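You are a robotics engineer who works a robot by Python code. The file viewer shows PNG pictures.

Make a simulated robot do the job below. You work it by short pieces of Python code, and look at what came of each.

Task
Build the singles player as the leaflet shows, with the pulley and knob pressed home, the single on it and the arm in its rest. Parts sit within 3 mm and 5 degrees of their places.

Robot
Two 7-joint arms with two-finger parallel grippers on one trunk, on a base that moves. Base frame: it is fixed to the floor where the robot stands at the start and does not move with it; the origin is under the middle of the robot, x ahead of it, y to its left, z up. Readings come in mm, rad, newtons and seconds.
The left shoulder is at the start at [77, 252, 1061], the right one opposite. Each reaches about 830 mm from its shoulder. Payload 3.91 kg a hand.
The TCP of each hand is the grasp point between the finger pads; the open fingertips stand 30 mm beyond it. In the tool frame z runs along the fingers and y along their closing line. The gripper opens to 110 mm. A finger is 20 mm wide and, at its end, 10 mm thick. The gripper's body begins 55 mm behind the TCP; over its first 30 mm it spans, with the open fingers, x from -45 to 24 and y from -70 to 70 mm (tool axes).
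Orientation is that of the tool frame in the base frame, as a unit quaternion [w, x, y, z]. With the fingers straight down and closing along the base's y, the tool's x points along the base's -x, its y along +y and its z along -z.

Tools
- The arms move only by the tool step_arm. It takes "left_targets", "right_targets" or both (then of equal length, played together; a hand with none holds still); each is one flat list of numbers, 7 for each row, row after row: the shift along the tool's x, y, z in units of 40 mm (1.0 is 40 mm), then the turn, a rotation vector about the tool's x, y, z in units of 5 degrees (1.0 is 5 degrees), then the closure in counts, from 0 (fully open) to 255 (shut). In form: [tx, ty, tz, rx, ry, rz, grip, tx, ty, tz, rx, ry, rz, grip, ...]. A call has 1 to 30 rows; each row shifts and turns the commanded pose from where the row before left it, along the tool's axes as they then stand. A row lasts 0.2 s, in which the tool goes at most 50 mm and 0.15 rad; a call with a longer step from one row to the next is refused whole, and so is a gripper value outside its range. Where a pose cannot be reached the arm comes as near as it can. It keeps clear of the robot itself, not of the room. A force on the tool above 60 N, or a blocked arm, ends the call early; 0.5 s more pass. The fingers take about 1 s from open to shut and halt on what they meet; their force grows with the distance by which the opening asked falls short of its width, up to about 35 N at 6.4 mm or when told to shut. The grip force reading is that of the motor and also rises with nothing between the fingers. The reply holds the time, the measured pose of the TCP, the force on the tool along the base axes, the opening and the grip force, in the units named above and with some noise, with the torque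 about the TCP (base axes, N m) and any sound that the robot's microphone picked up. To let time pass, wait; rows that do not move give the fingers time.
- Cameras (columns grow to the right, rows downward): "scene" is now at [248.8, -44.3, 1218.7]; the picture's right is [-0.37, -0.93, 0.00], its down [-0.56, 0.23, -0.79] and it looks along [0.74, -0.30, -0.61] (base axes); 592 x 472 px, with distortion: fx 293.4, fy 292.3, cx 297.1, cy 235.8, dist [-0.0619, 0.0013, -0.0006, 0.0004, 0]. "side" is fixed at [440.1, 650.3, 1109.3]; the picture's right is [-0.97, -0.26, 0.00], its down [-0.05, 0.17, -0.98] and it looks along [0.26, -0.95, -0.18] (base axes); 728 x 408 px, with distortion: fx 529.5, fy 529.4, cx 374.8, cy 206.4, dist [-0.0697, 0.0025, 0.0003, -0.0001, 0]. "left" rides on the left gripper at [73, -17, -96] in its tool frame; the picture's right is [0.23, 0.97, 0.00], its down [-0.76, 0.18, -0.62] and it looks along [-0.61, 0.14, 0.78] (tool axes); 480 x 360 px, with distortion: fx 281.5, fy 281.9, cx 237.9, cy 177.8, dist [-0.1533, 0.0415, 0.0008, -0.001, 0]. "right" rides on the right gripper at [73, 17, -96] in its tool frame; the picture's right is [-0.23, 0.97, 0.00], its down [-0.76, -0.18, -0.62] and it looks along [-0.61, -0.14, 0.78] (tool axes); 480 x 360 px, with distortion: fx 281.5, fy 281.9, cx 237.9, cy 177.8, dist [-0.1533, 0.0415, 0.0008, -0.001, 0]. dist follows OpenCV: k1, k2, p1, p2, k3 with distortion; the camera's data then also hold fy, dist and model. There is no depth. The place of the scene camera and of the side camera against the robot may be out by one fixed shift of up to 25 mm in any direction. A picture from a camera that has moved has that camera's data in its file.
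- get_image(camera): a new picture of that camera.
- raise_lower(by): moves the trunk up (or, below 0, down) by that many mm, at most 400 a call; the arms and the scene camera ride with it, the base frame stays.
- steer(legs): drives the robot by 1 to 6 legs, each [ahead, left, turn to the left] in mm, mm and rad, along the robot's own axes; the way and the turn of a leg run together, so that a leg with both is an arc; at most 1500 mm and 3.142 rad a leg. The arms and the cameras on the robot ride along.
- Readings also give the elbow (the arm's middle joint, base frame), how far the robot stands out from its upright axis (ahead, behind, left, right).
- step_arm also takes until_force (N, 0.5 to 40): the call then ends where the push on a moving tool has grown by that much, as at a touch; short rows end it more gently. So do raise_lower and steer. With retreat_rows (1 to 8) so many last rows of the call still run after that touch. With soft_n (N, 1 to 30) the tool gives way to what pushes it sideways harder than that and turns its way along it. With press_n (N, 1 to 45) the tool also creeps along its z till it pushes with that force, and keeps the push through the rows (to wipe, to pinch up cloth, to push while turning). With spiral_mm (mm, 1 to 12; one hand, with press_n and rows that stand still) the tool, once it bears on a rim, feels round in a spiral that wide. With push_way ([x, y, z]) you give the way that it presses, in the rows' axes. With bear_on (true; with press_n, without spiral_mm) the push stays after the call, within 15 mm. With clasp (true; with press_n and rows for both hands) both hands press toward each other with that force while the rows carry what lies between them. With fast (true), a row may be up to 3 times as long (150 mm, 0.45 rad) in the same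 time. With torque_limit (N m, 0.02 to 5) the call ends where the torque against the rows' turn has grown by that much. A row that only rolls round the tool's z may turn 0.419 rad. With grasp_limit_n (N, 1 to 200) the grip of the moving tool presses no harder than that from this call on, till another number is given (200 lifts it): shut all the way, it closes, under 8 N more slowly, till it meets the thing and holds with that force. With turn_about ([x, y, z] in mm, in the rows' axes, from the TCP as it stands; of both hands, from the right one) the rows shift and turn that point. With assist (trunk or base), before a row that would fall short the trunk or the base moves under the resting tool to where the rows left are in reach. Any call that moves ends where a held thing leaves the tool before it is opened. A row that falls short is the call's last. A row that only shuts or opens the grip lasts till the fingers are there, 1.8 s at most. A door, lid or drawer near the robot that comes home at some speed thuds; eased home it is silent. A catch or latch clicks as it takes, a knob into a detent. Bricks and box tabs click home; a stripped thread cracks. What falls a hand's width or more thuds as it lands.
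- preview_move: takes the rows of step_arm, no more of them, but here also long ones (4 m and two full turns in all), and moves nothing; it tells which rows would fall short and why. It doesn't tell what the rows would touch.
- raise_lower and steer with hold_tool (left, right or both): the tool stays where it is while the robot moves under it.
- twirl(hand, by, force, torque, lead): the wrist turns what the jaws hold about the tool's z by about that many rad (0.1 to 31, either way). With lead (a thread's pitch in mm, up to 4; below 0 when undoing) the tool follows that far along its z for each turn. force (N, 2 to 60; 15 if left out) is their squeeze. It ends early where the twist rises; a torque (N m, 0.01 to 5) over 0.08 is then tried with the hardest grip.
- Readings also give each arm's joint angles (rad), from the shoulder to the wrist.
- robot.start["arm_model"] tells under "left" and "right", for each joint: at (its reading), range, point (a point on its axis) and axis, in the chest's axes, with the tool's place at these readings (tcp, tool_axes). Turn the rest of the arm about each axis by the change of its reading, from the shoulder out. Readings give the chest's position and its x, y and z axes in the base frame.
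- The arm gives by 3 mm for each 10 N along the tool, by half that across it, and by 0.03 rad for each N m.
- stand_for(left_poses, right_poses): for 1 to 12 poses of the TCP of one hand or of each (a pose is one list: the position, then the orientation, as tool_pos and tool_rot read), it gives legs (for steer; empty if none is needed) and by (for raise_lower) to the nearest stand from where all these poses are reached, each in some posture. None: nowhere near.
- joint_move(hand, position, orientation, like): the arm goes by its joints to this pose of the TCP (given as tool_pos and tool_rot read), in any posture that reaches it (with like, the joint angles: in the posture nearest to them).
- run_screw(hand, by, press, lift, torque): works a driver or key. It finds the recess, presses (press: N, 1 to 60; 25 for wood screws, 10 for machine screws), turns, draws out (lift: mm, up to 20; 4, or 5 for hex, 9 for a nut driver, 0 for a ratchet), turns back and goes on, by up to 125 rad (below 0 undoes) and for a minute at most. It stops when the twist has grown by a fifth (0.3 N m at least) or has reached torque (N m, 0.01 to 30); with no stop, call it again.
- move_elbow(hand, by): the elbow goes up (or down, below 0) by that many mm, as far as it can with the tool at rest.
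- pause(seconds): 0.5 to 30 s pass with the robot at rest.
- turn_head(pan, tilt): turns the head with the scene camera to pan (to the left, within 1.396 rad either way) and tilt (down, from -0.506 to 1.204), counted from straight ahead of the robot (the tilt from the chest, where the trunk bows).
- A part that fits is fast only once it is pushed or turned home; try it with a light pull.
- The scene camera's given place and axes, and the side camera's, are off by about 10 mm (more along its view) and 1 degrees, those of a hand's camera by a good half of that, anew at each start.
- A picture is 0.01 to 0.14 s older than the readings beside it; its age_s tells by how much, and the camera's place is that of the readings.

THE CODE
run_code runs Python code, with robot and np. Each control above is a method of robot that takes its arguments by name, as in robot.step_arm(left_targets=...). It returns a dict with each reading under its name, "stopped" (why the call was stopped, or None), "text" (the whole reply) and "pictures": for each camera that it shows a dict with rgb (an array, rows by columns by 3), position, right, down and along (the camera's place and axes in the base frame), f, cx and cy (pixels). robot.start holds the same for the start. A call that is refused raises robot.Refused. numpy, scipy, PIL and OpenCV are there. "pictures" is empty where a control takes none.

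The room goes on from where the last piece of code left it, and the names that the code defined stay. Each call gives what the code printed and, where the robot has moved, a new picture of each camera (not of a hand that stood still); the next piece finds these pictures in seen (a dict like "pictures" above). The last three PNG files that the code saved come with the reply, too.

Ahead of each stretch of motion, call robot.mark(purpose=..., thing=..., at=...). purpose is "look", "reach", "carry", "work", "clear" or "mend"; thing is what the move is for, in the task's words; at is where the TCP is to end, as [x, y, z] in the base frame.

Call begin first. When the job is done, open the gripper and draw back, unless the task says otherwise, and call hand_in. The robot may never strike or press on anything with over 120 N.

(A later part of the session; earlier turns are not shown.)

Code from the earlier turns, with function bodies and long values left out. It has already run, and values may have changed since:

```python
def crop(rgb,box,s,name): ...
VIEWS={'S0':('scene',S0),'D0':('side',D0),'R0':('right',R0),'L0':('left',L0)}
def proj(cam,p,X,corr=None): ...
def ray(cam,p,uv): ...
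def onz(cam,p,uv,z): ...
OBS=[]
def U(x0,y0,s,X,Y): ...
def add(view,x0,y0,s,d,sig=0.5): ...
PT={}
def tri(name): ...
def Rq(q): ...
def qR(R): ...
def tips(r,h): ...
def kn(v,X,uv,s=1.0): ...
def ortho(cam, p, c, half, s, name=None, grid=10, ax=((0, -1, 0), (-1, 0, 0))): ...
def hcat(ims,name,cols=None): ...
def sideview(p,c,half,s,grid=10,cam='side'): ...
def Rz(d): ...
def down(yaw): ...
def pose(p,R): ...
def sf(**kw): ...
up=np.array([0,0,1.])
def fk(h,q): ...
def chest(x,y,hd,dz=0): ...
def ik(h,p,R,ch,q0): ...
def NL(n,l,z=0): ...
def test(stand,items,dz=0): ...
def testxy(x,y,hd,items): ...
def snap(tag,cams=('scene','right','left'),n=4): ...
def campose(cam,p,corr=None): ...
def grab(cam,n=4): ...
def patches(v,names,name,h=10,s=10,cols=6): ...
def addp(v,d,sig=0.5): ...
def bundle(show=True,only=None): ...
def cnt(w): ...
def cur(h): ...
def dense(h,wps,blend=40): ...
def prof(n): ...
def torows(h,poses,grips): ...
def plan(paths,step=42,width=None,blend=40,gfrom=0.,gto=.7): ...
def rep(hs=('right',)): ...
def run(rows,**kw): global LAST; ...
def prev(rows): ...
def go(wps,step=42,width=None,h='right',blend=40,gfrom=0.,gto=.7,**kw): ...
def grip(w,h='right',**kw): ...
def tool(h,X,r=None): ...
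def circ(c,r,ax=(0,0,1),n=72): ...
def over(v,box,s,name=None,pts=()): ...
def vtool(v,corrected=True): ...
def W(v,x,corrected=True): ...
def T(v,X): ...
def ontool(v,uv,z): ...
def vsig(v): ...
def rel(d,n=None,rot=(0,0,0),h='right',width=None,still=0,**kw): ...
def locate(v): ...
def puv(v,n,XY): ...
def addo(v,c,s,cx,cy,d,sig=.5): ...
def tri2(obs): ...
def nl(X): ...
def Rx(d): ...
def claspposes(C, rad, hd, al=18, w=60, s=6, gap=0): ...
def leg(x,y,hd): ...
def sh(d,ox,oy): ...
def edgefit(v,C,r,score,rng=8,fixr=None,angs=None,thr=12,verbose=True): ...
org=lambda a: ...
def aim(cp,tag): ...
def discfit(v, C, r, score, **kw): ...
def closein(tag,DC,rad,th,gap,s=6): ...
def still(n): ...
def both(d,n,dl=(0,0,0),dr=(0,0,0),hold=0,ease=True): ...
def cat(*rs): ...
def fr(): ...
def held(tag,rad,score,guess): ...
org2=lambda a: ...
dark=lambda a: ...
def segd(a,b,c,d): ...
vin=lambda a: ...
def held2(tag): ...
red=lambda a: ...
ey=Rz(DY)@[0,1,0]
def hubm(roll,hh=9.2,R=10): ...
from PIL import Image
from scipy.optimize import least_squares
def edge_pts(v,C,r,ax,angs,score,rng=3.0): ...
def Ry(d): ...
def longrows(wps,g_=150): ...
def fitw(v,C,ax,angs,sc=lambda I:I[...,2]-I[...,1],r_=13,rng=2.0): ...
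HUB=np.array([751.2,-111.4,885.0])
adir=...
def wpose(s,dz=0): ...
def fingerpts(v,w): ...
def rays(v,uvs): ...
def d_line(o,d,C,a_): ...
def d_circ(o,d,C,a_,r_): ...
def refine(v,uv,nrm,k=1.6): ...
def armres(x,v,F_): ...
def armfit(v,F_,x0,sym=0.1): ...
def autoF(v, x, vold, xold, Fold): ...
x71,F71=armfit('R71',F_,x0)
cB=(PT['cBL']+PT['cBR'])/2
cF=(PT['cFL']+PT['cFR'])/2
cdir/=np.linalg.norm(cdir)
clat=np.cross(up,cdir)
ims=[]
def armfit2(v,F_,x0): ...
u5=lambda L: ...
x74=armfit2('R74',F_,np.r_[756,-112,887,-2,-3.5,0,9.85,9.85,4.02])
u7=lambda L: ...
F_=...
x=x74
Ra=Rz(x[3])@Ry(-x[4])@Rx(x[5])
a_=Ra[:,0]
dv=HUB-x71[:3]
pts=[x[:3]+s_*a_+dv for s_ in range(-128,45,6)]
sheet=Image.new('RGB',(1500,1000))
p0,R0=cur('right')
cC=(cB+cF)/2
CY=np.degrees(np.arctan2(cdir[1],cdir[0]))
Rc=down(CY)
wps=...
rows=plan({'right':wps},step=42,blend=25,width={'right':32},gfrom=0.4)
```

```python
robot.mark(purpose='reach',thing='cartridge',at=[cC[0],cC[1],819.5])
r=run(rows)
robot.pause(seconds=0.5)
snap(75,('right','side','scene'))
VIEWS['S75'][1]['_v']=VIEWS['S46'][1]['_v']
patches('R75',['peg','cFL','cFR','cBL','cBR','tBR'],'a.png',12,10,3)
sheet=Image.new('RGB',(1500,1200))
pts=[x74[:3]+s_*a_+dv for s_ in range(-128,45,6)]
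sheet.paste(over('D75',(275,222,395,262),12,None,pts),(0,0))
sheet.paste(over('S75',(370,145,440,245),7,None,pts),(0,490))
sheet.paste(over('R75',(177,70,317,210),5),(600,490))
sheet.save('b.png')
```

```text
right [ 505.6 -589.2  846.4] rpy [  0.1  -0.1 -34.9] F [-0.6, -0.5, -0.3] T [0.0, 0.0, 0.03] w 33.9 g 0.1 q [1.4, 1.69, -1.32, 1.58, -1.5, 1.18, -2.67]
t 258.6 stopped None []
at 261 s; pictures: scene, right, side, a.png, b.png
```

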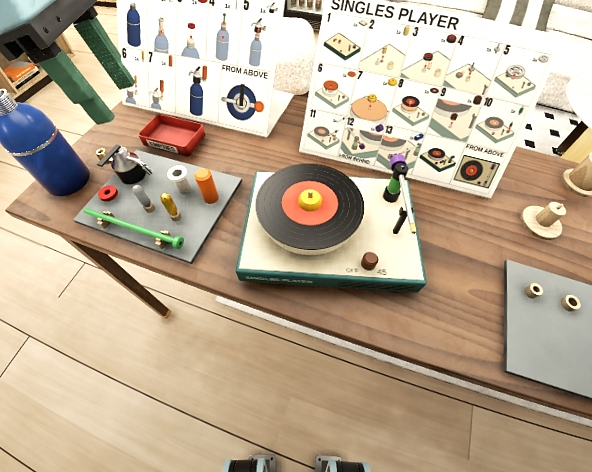

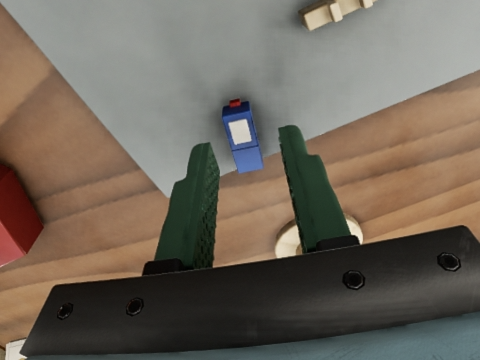

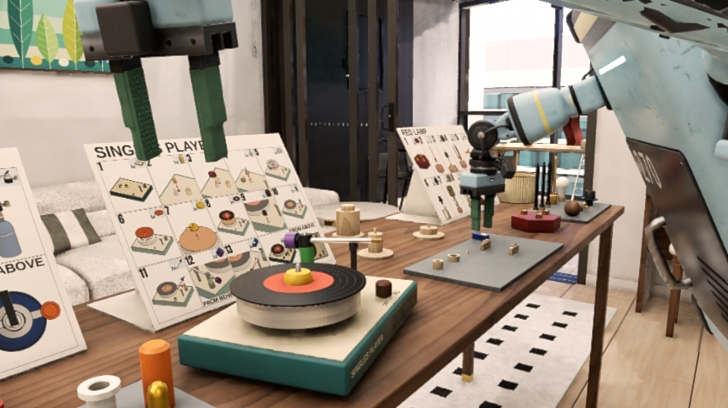

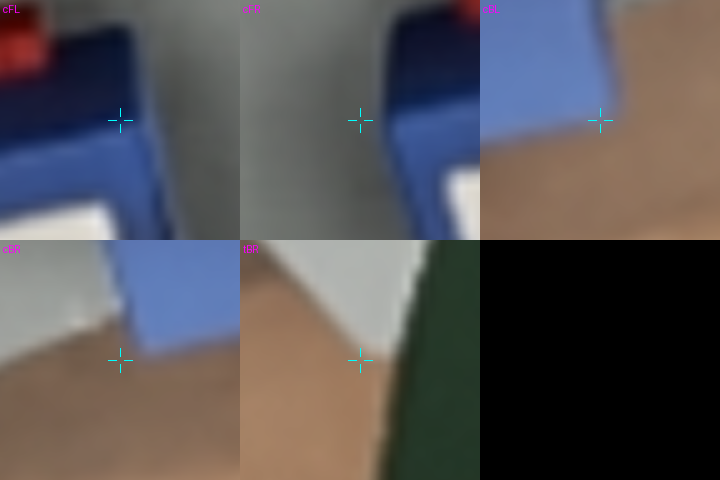

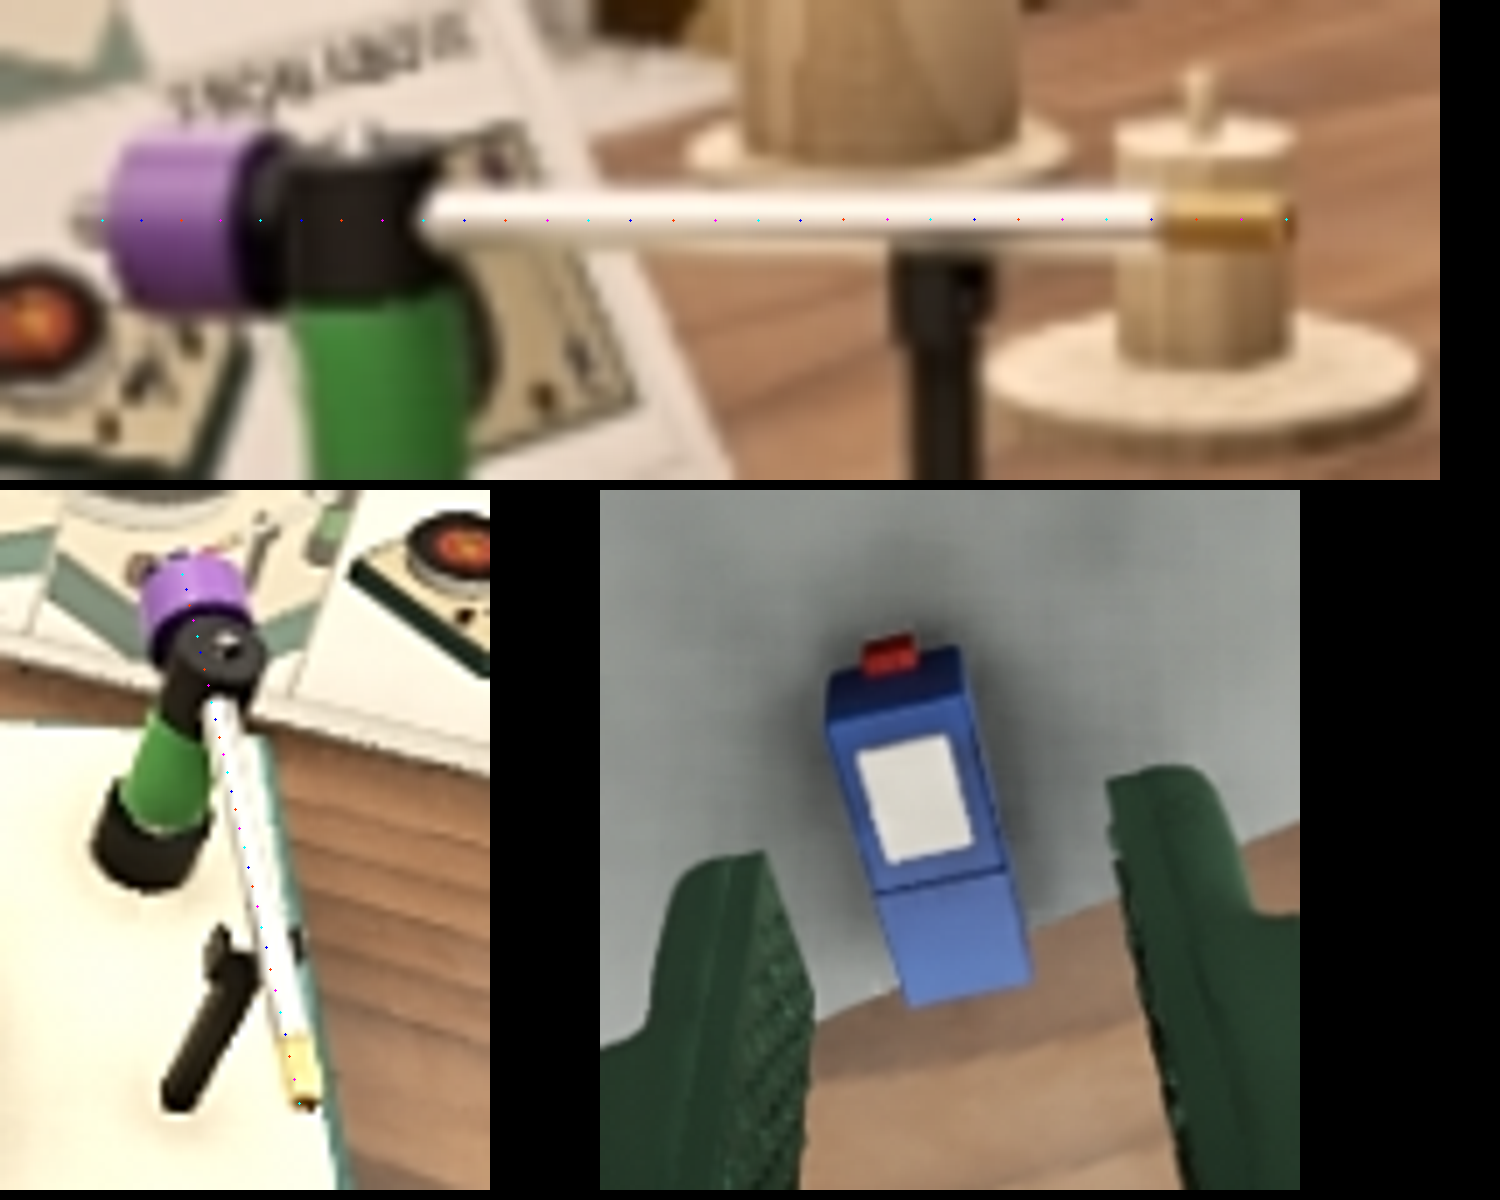

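```python
addp('R75',{'cFL':(139,119),'cFR':(386,121),'cBL':(620,117),'cBR':(144,359)},0.5)
locate('R75')
pv,Rv=vtool('R75'); p0,R0=cur('right')
print([T('R75',PT[k]) for k in ('cFL','cFR','cBL','cBR')])
tgt=np.array([cC[0],cC[1],820.5])-3.5*cdir
dw=tgt-pv; print(dw)
rel(R0.T@dw,n=6,width=28,until_force=4)
robot.pause(seconds=0.5)
snap(76,('right',))
over('R76',(187,100,307,220),8,'a.png',[PT[k] for k in ('cFL','cFR','cBL','cBR')])
```

```text
R75 offset [-1.1 -0.6  0.6] [-0.0, 0.01, -0.06] res [ 0.4  0.1 -0.2 -0.1  0.   0.1 -0.3 -0.1]
[array([14.2,  4.9, 46.3]), array([ 14. , -10.6,  46.3]), array([-25.3,   5.2,  46.1]), array([-25.4, -10.7,  45.9])]
[  0.3  -3.6 -26.7]
right [ 505.6 -593.5  824.1] rpy [ -0.1   0.1 -34.8] F [0.1, 0.7, 0.2] T [0.01, 0.03, -0.03] w 27.7 g 0.1 q [1.36, 1.65, -1.34, 1.53, -1.5, 1.13, -2.69]
t 262.2 stopped None []
at 263 s; pictures: scene, right, side, a.png
```

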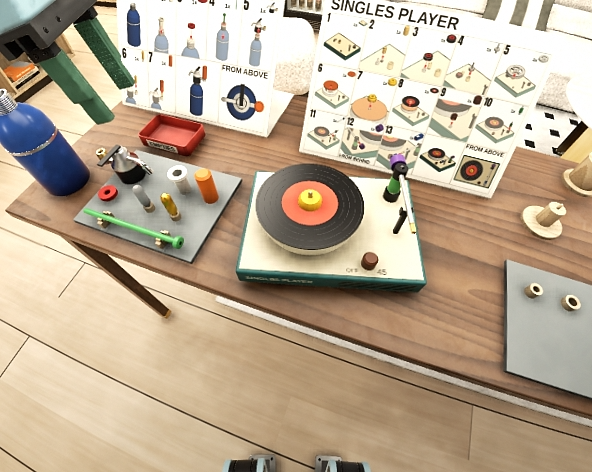

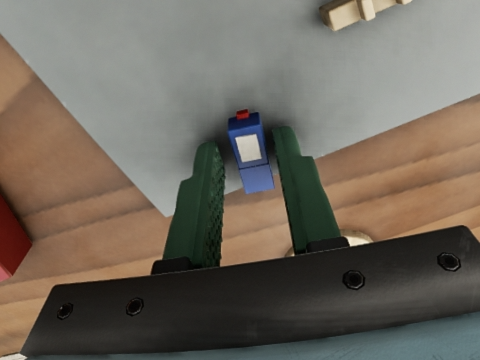

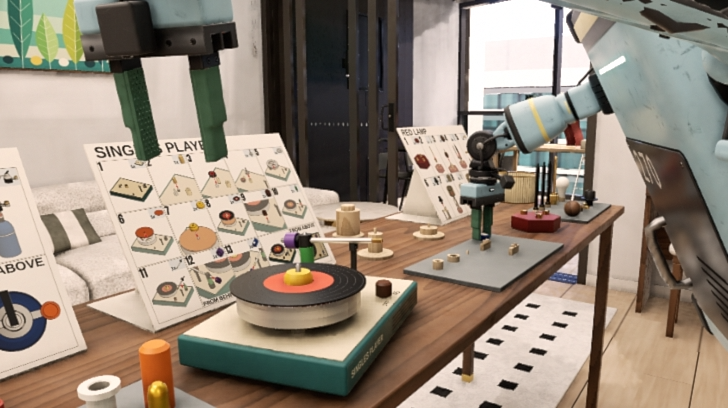

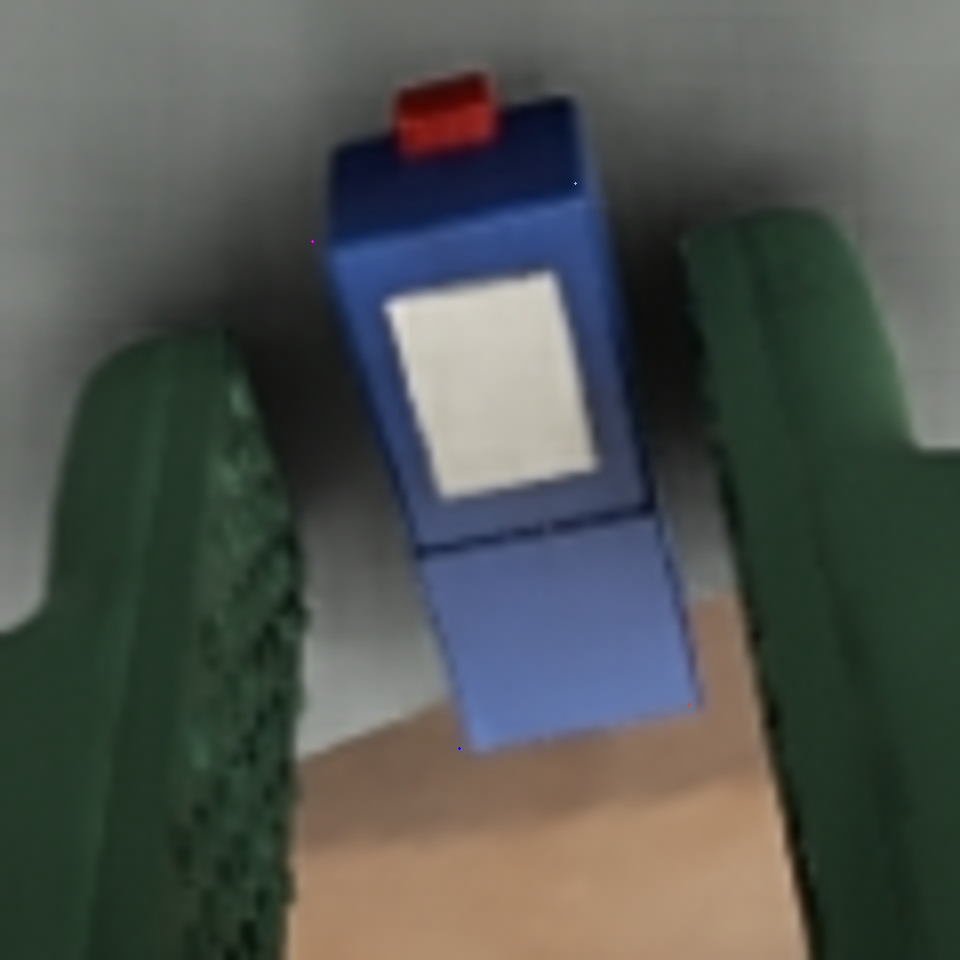

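```python
print(type(OBS),OBS[-1] if isinstance(OBS,list) else list(OBS.items())[-1])
patches('R76',['cFL','cFR','cBL','cBR','tBR'],'a.png',12,10,3)
print(cur('right')[0],vtool('R76')[0])
over('D76',(455,195,515,255),14,'b.png',fingerpts('R76',27.7))
```

```text
<class 'list'> ('R75', 'cBR', array([238.6, 173.4]), 0.5)
[ 505.6 -593.5  824.1] [ 505.5 -593.5  823.2]
Traceback (most recent call last):
  File "code116", line 4, in <module>
    over('D76',(455,195,515,255),14,'b.png',fingerpts('R76',27.7))
    ~~~~^^^^^^^^^^^^^^^^^^^^^^^^^^^^^^^^^^^^^^^^^^^^^^^^^^^^^^^^^^
  File "code15", line 10, in over
    cam,p=VIEWS[v]; x0,y0,x1,y1=box
          ~~~~~^^^
KeyError: 'D76'
at 263 s; pictures: a.png
```

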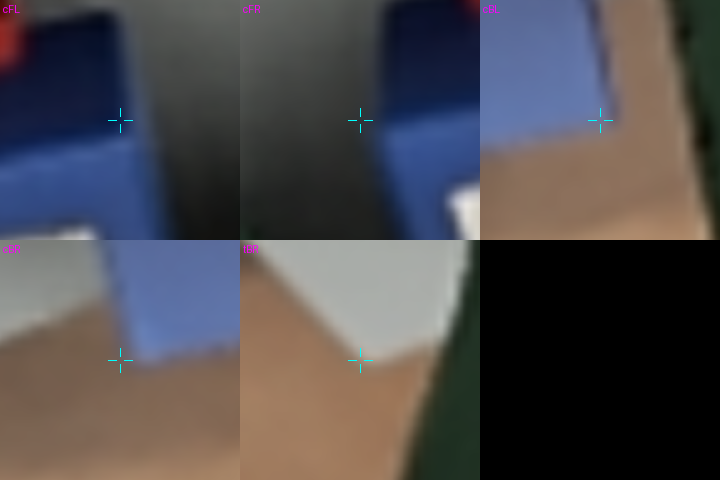

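```python
addp('R76',{'cFL':(137,135),'cFR':(381,132),'cBL':(619,126),'cBR':(140,367),'tBR':(372,368)},0.4)
locate('R76')
print([np.round(T('R76',PT[k]),1).tolist() for k in ('cFL','cFR','cBL','cBR')],vtool('R76')[0])
snap(77,('side',))
over('D77',(455,195,515,255),14,'b.png',fingerpts('R76',27.7))
```

```text
R76 offset [-1.2 -0.2 -0. ] [0.03, -0.04, -0.02] res [ 0.3 -0.3 -0.1 -0.  -0.2  0.3 -0.3  0.2  0.3 -0.1]
[[17.3, 9.9, 22.4], [17.1, -5.7, 22.4], [-22.3, 10.0, 22.0], [-22.4, -5.8, 21.8]] [ 504.4 -593.7  823.2]
at 263 s; pictures: b.png
```

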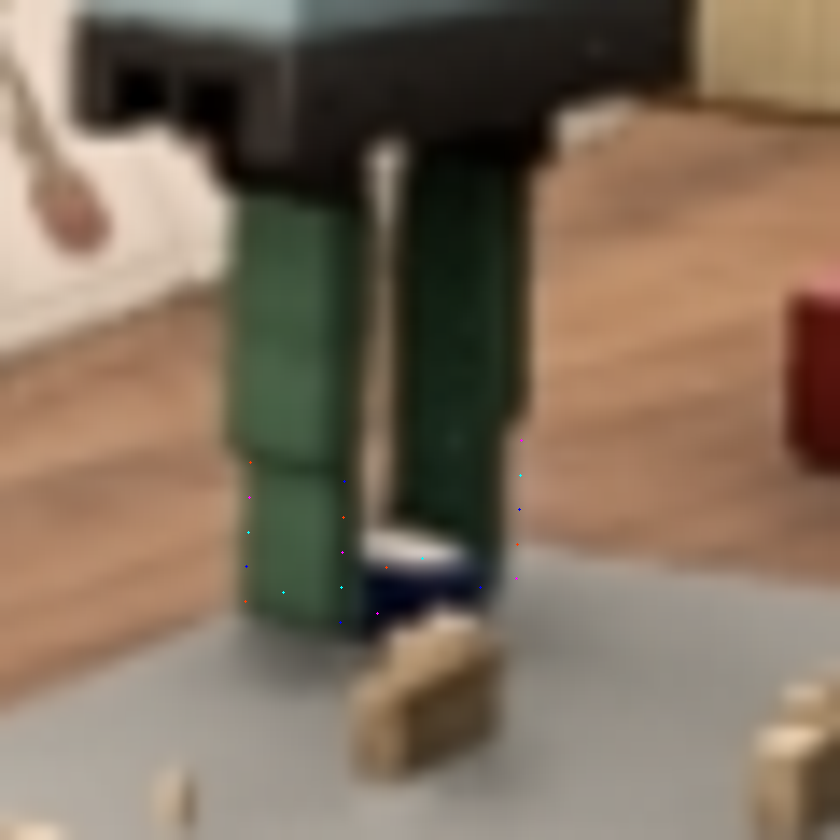

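```python
rel([0.5,1.7,3.0],n=2,width=24)
grip(0,grasp_limit_n=25)
snap(78,('right','side'))
patches('R78',['cFL','cFR','cBL','cBR','tBR'],'a.png',12,10,3)
over('R78',(187,100,307,220),8,'b.png')
```

```text
right [ 505.5 -593.4  820.4] rpy [ -0.1   0.1 -34.8] F [0.0, -0.1, -0.4] T [0.0, 0.01, 0.0] w 23.9 g 0.0 q [1.36, 1.65, -1.35, 1.53, -1.5, 1.13, -2.69]
t 263.9 stopped None []
right [ 505.4 -593.2  820.4] rpy [ -0.1   0.1 -34.8] F [0.4, 0.8, -0.2] T [0.01, -0.02, 0.01] w 15.9 g 22.2 q [1.36, 1.65, -1.35, 1.53, -1.5, 1.13, -2.69]
t 265.0 stopped None ['left_mean force: [0.06, 0.07, 0.16]', 'right_mean force: [-0.03, 0.12, 0.14]']
at 265 s; pictures: scene, right, side, a.png, b.png
```

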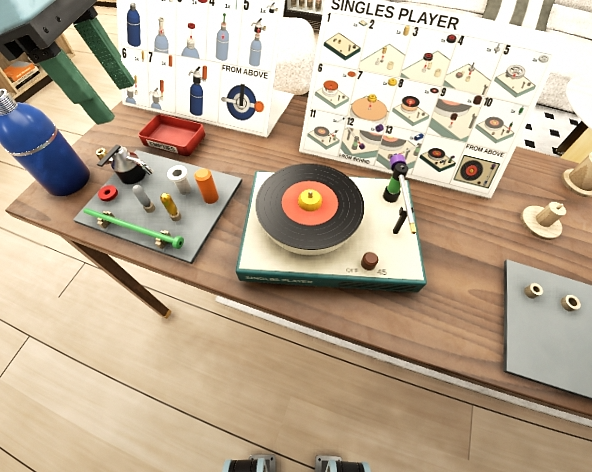

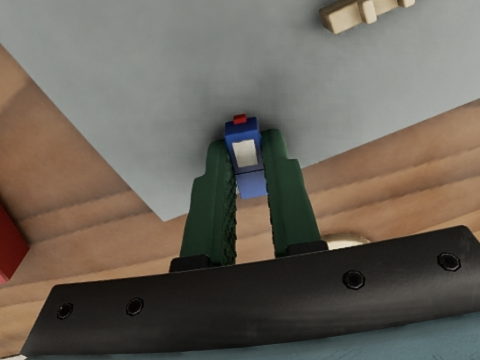

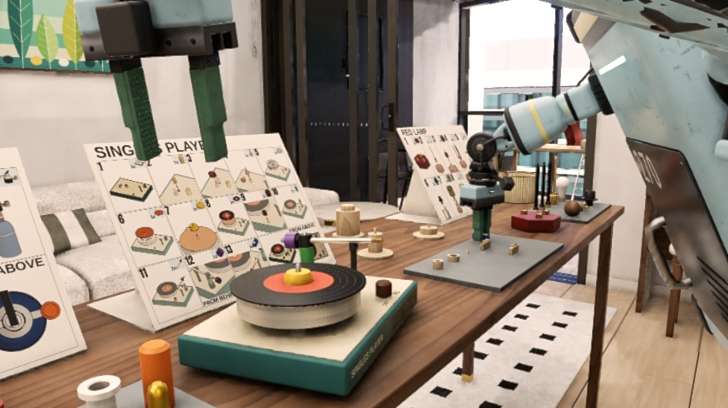

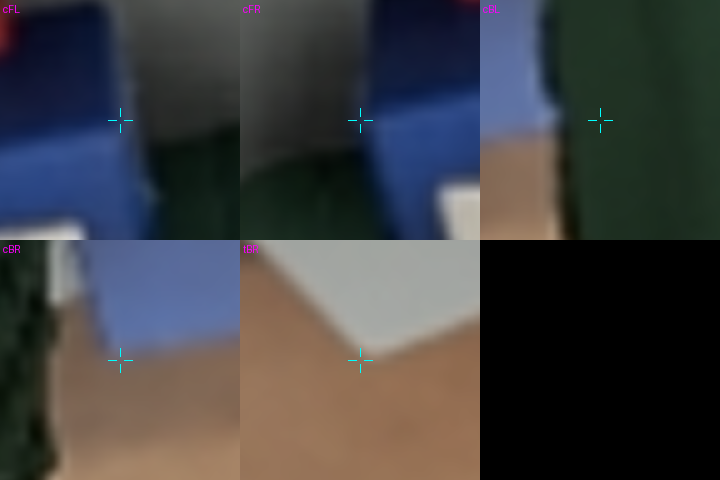

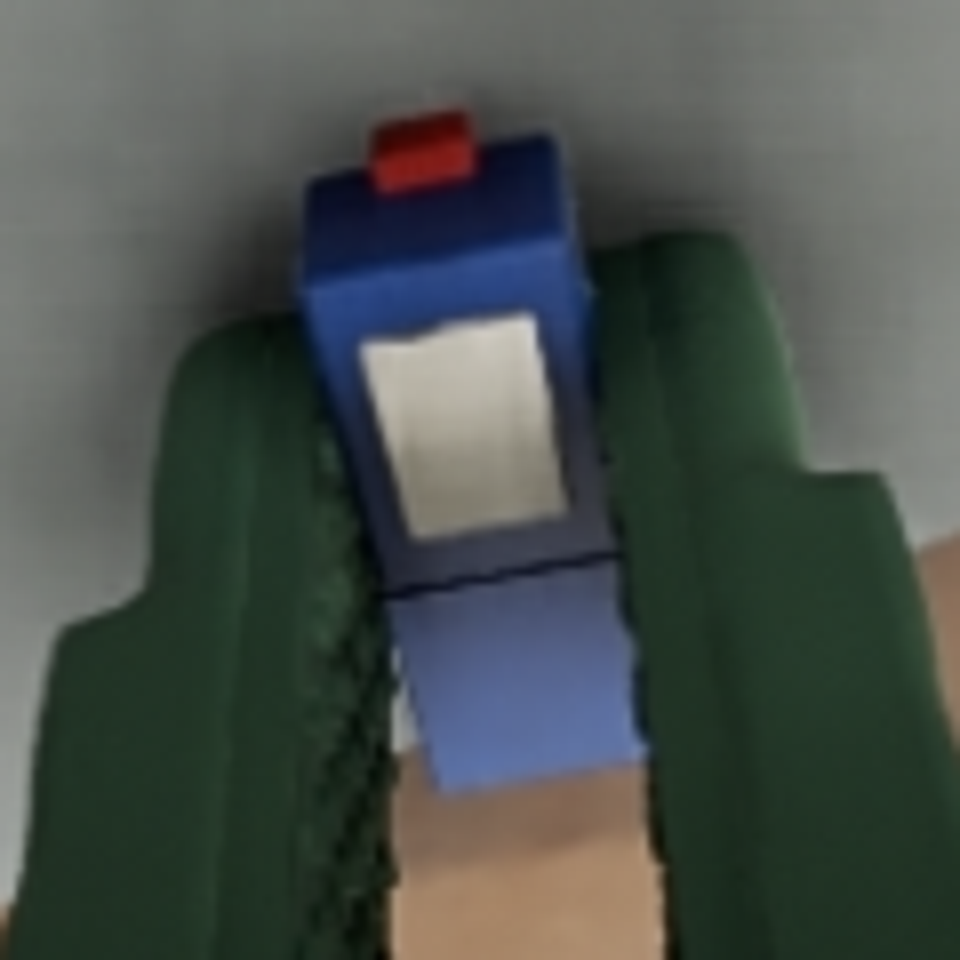

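```python
print(ontool('R78',U(187,100,8,438,798),18.3),ontool('R78',U(187,100,8,640,760),18.3),ontool('R78',U(187,100,8,302,287),18.7),ontool('R78',U(187,100,8,567,235),18.7))
sT=np.array([-22.5,0.1,24.4])
TIP=np.array([627.7,-102.3,895.4])
Rk=down(-4.5)@Ry(4.6)
ak=-Rk[:,0]; print(ak,a_)
def cpose(s,dz=0): return TIP-s*ak+dz*up-Rk@sT
p0,R0=cur('right')
robot.mark(purpose='carry',thing='cartridge',at=cpose(-15).tolist())
wps=[(p0+up*60,R0),(np.array([540,-400,925.]),down(-22)),(cpose(22,22)-35*ey,Rk),(cpose(20,5),Rk),(cpose(11),Rk)]
rows=plan({'right':wps},step=40,blend=25)
prev(rows)
r=run(rows)
robot.pause(seconds=0.5)
snap(79,('right','side','scene'))
VIEWS['S79'][1]['_v']=VIEWS['S46'][1]['_v']
def cartpts(v):
    pts=[]
    for x_ in (-22.5,-18,-14,17):
        for y_ in (-8,8):
            for z_ in (18.3,32): pts.append(W(v,np.array([x_,y_,z_])))
    return pts
def plugpts(tip,Ra):
    return [tip+Ra@np.array([s_,y_,z_]) for s_ in (0,4,8,12,16) for y_ in (-3,3) for z_ in (-3,3)]
over('R79',(225,160,295,250),12,'a.png',plugpts(TIP,Ra)+[TIP+s_*a_ for s_ in range(20,60,5)])
over('D79',(355,220,425,260),20,'b.png',plugpts(TIP,Ra)+cartpts('R79'))
over('S79',(385,185,465,285),10,'c.png',plugpts(TIP,Ra)+cartpts('R79'))
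```

```text
[-22.5  -8.3  18.3] [-22.3   5.5  18.3] [17.2 -7.1 18.7] [17.   8.2 18.7]
[ 1.  -0.1 -0.1] [ 1.  -0.1 -0.1]
17 rows: every row is in reach
right [596.3 -99.5 926.4] rpy [ 0.1  4.4 -4.4] F [0.3, -0.3, 0.4] T [-0.01, 0.01, 0.01] w 15.8 g 21.3 q [1.77, 0.7, -1.34, 2.05, -1.64, 1.73, -1.76]
t 268.9 stopped None []
at 269 s; pictures: scene, right, side, a.png, b.png, c.png
```

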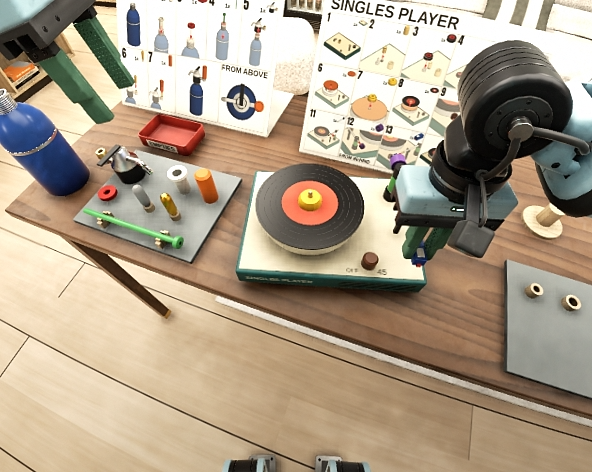

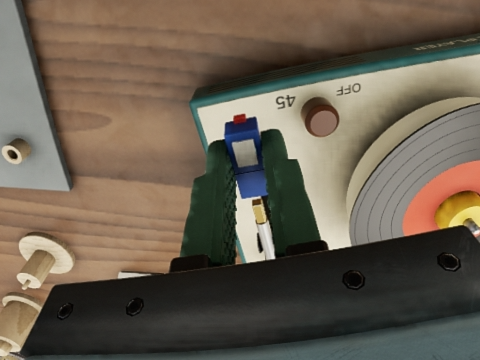

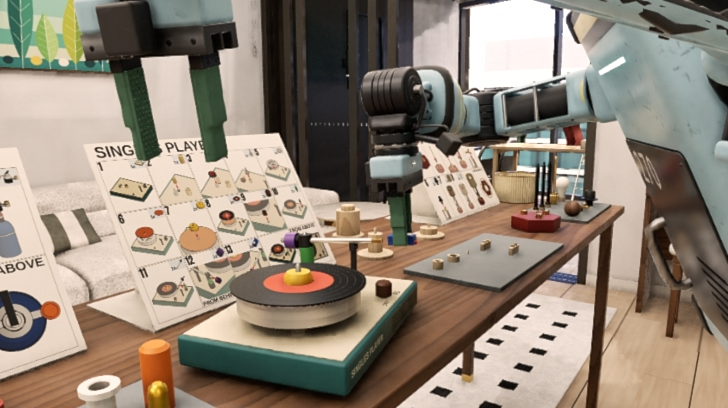

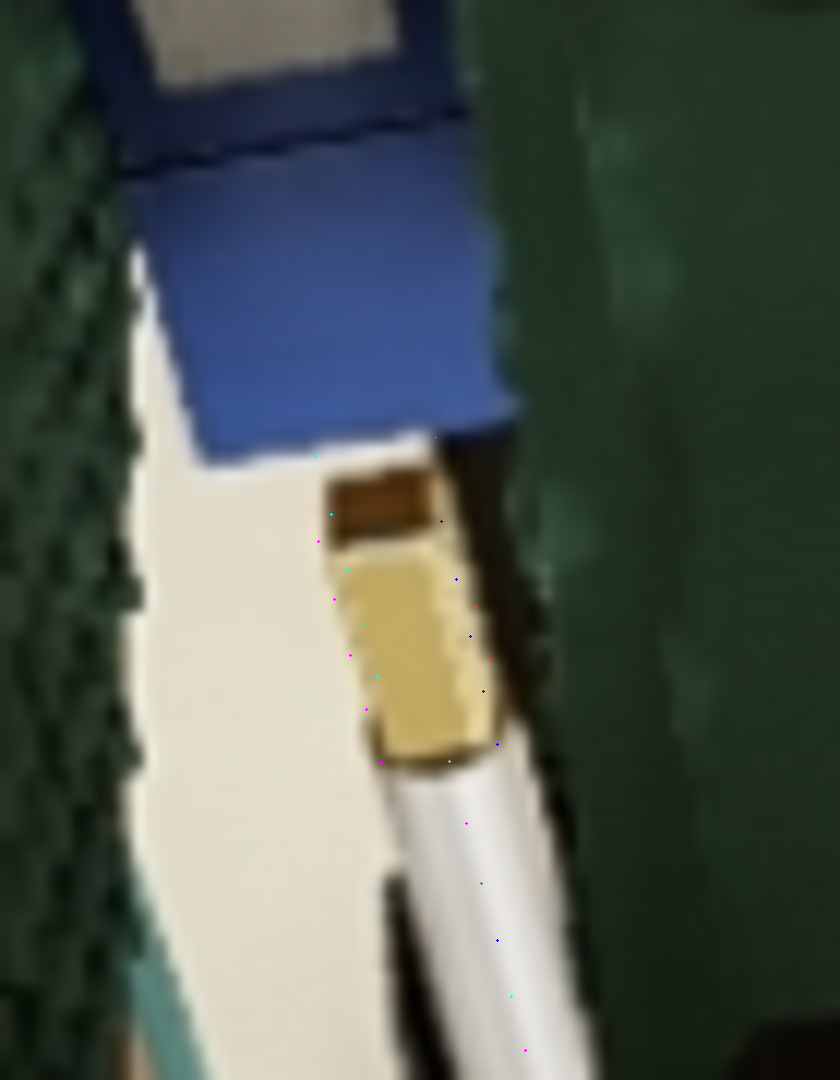

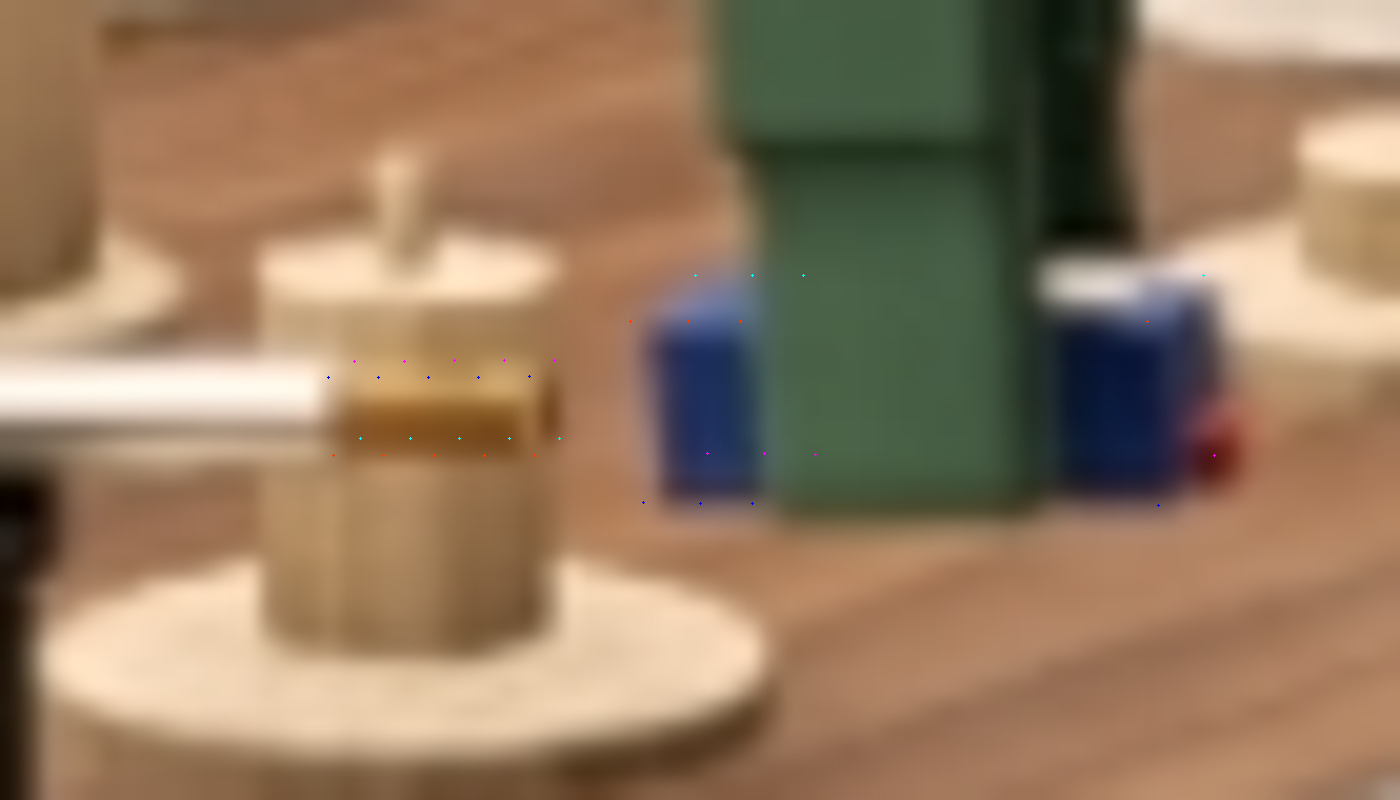

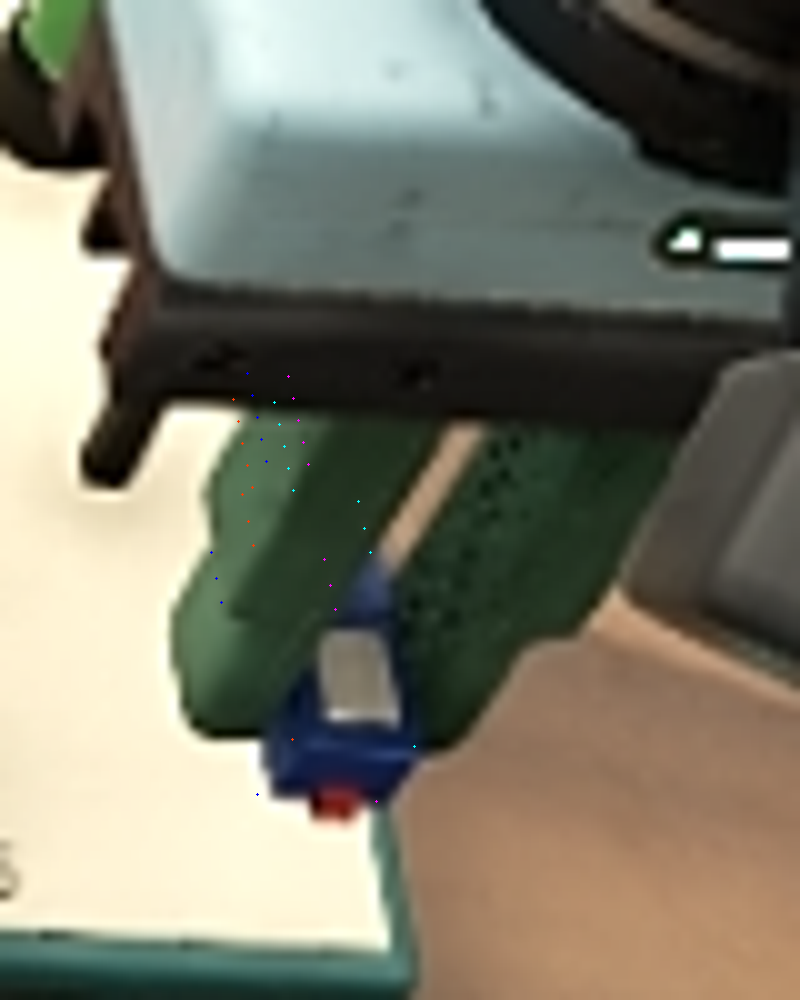

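```python
print(T('R79',TIP),sT, np.degrees(vtool('R79')[1].T@a_))
q=ortho(*VIEWS['R29'],cB-7.5*up,12,36,None,2,ax=(clat,-up))
A=np.array(q).astype(float); Image.fromarray((255*(A/255)**0.55).astype(np.uint8)).save('a.png')
uv=np.ravel(proj(*VIEWS['R29'],cB-7*up)).round().astype(int)
q=over('R29',(uv[0]-22,uv[1]-30,uv[0]+34,uv[1]+22),16); A=np.array(q).astype(float); Image.fromarray((255*(A/255)**0.55).astype(np.uint8)).save('b.png')
```

```text
[-33.1  -1.9  27.1] [-22.5   0.1  24.4] [-57.3  -0.1   0.3]
at 269 s; pictures: a.png, b.png
```

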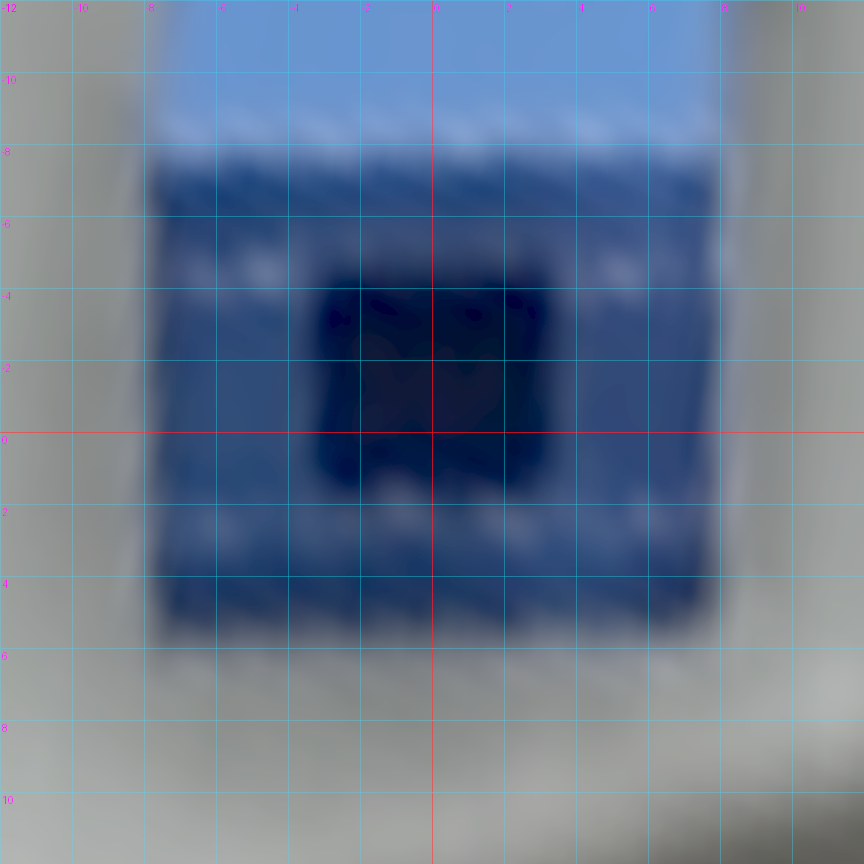

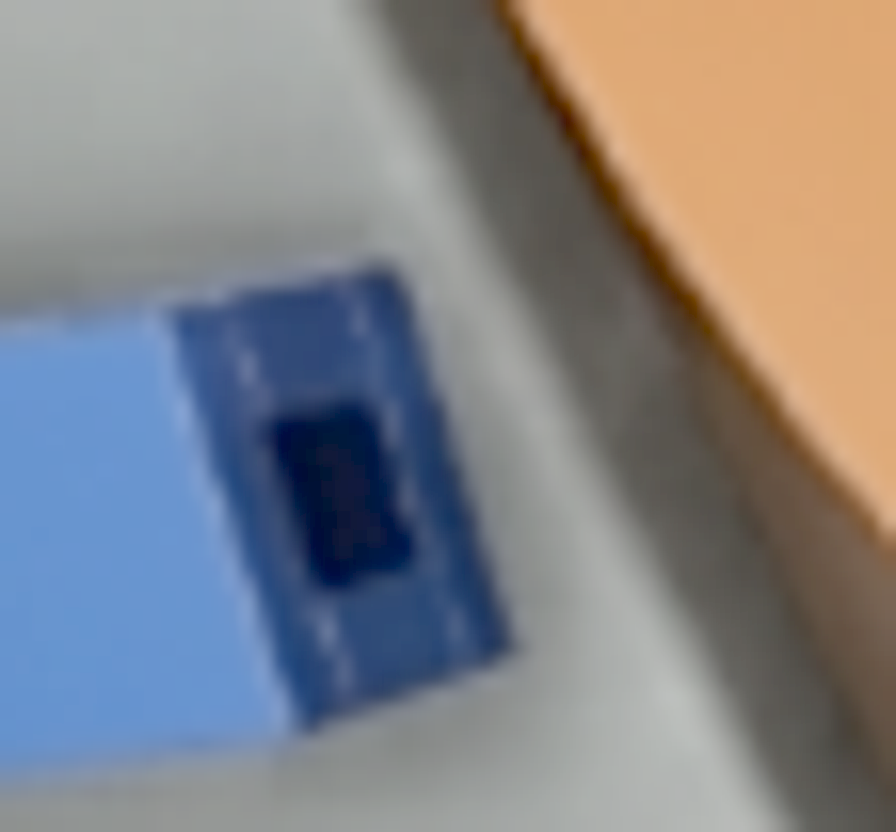

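```python
sT=np.array([-22.5,-0.2,25.1])
tipT=T('R79',TIP)+np.array([-1.2,-0.1,0.0])
e=tipT-sT; print(e)
rel([e[0]+5.0,e[1],e[2]],n=4,still=2)
snap(80,('right','side'),n=8)
def show(tag):
    over(f'R{tag}',(235,180,285,240),18,'a.png',[W(f'R{tag}',sT+np.array([-s_,y_,-3])) for s_ in range(0,24,2) for y_ in (-3,3)]+[W(f'R{tag}',sT+np.array([-s_,y_,0])) for s_ in range(24,50,2) for y_ in (-4,4)]+[W(f'R{tag}',sT+np.array([s_,y_,-6.8])) for s_ in range(0,14,2) for y_ in (-8,8)])
    over(f'D{tag}',(360,226,410,252),28,'b.png')
    I=VIEWS[f'D{tag}'][1]['rgb'].astype(float); B=VIEWS['D60'][1]['rgb'].astype(float)
    for nm,xs in (('tube',slice(362,367)),('plug',slice(374,379)),('cartR',slice(385,388)),('cartF',slice(404,408))):
        print(nm,np.round(I[231:249,xs].mean(1)@[.3,.59,.11]).astype(int).tolist()); print('  bg',np.round(B[231:249,xs].mean(1)@[.3,.59,.11]).astype(int).tolist())
show(80)
print(T('R80',TIP)-sT)
```

```text
[-11.8  -1.8   2. ]
right [ 603.5 -102.9  919.8] rpy [ 0.2  4.4 -4.3] F [-0.2, -0.2, -0.4] T [-0.01, 0.0, -0.01] w 15.8 g 20.9 q [1.77, 0.7, -1.34, 2.03, -1.66, 1.73, -1.79]
t 270.6 stopped None ['left_mean force: [-0.02, 0.22, -0.18]', 'right_mean force: [0.28, -0.03, -0.08]']
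tube [129, 134, 155, 156, 137, 118, 153, 230, 250, 215, 151, 180, 137, 115, 120, 123, 124, 156]
  bg [128, 134, 155, 156, 137, 115, 111, 114, 115, 114, 109, 108, 110, 113, 119, 121, 123, 156]
plug [152, 184, 209, 220, 162, 146, 144, 156, 161, 108, 86, 97, 135, 136, 133, 132, 130, 126]
  bg [152, 183, 209, 220, 162, 146, 146, 147, 151, 153, 152, 150, 145, 142, 137, 134, 130, 126]
cartR [133, 144, 138, 129, 129, 130, 123, 86, 51, 56, 53, 52, 53, 62, 59, 68, 119, 154]
  bg [133, 143, 138, 130, 130, 132, 130, 130, 132, 138, 140, 141, 137, 134, 139, 144, 141, 157]
cartF [33, 29, 21, 48, 118, 140, 90, 45, 25, 20, 20, 21, 24, 24, 22, 48, 111, 134]
  bg [122, 111, 114, 132, 137, 135, 136, 142, 148, 151, 142, 133, 138, 146, 150, 143, 130, 126]
[-4.4  1.5 -2.9]
at 271 s; pictures: scene, right, side, a.png, b.png
```

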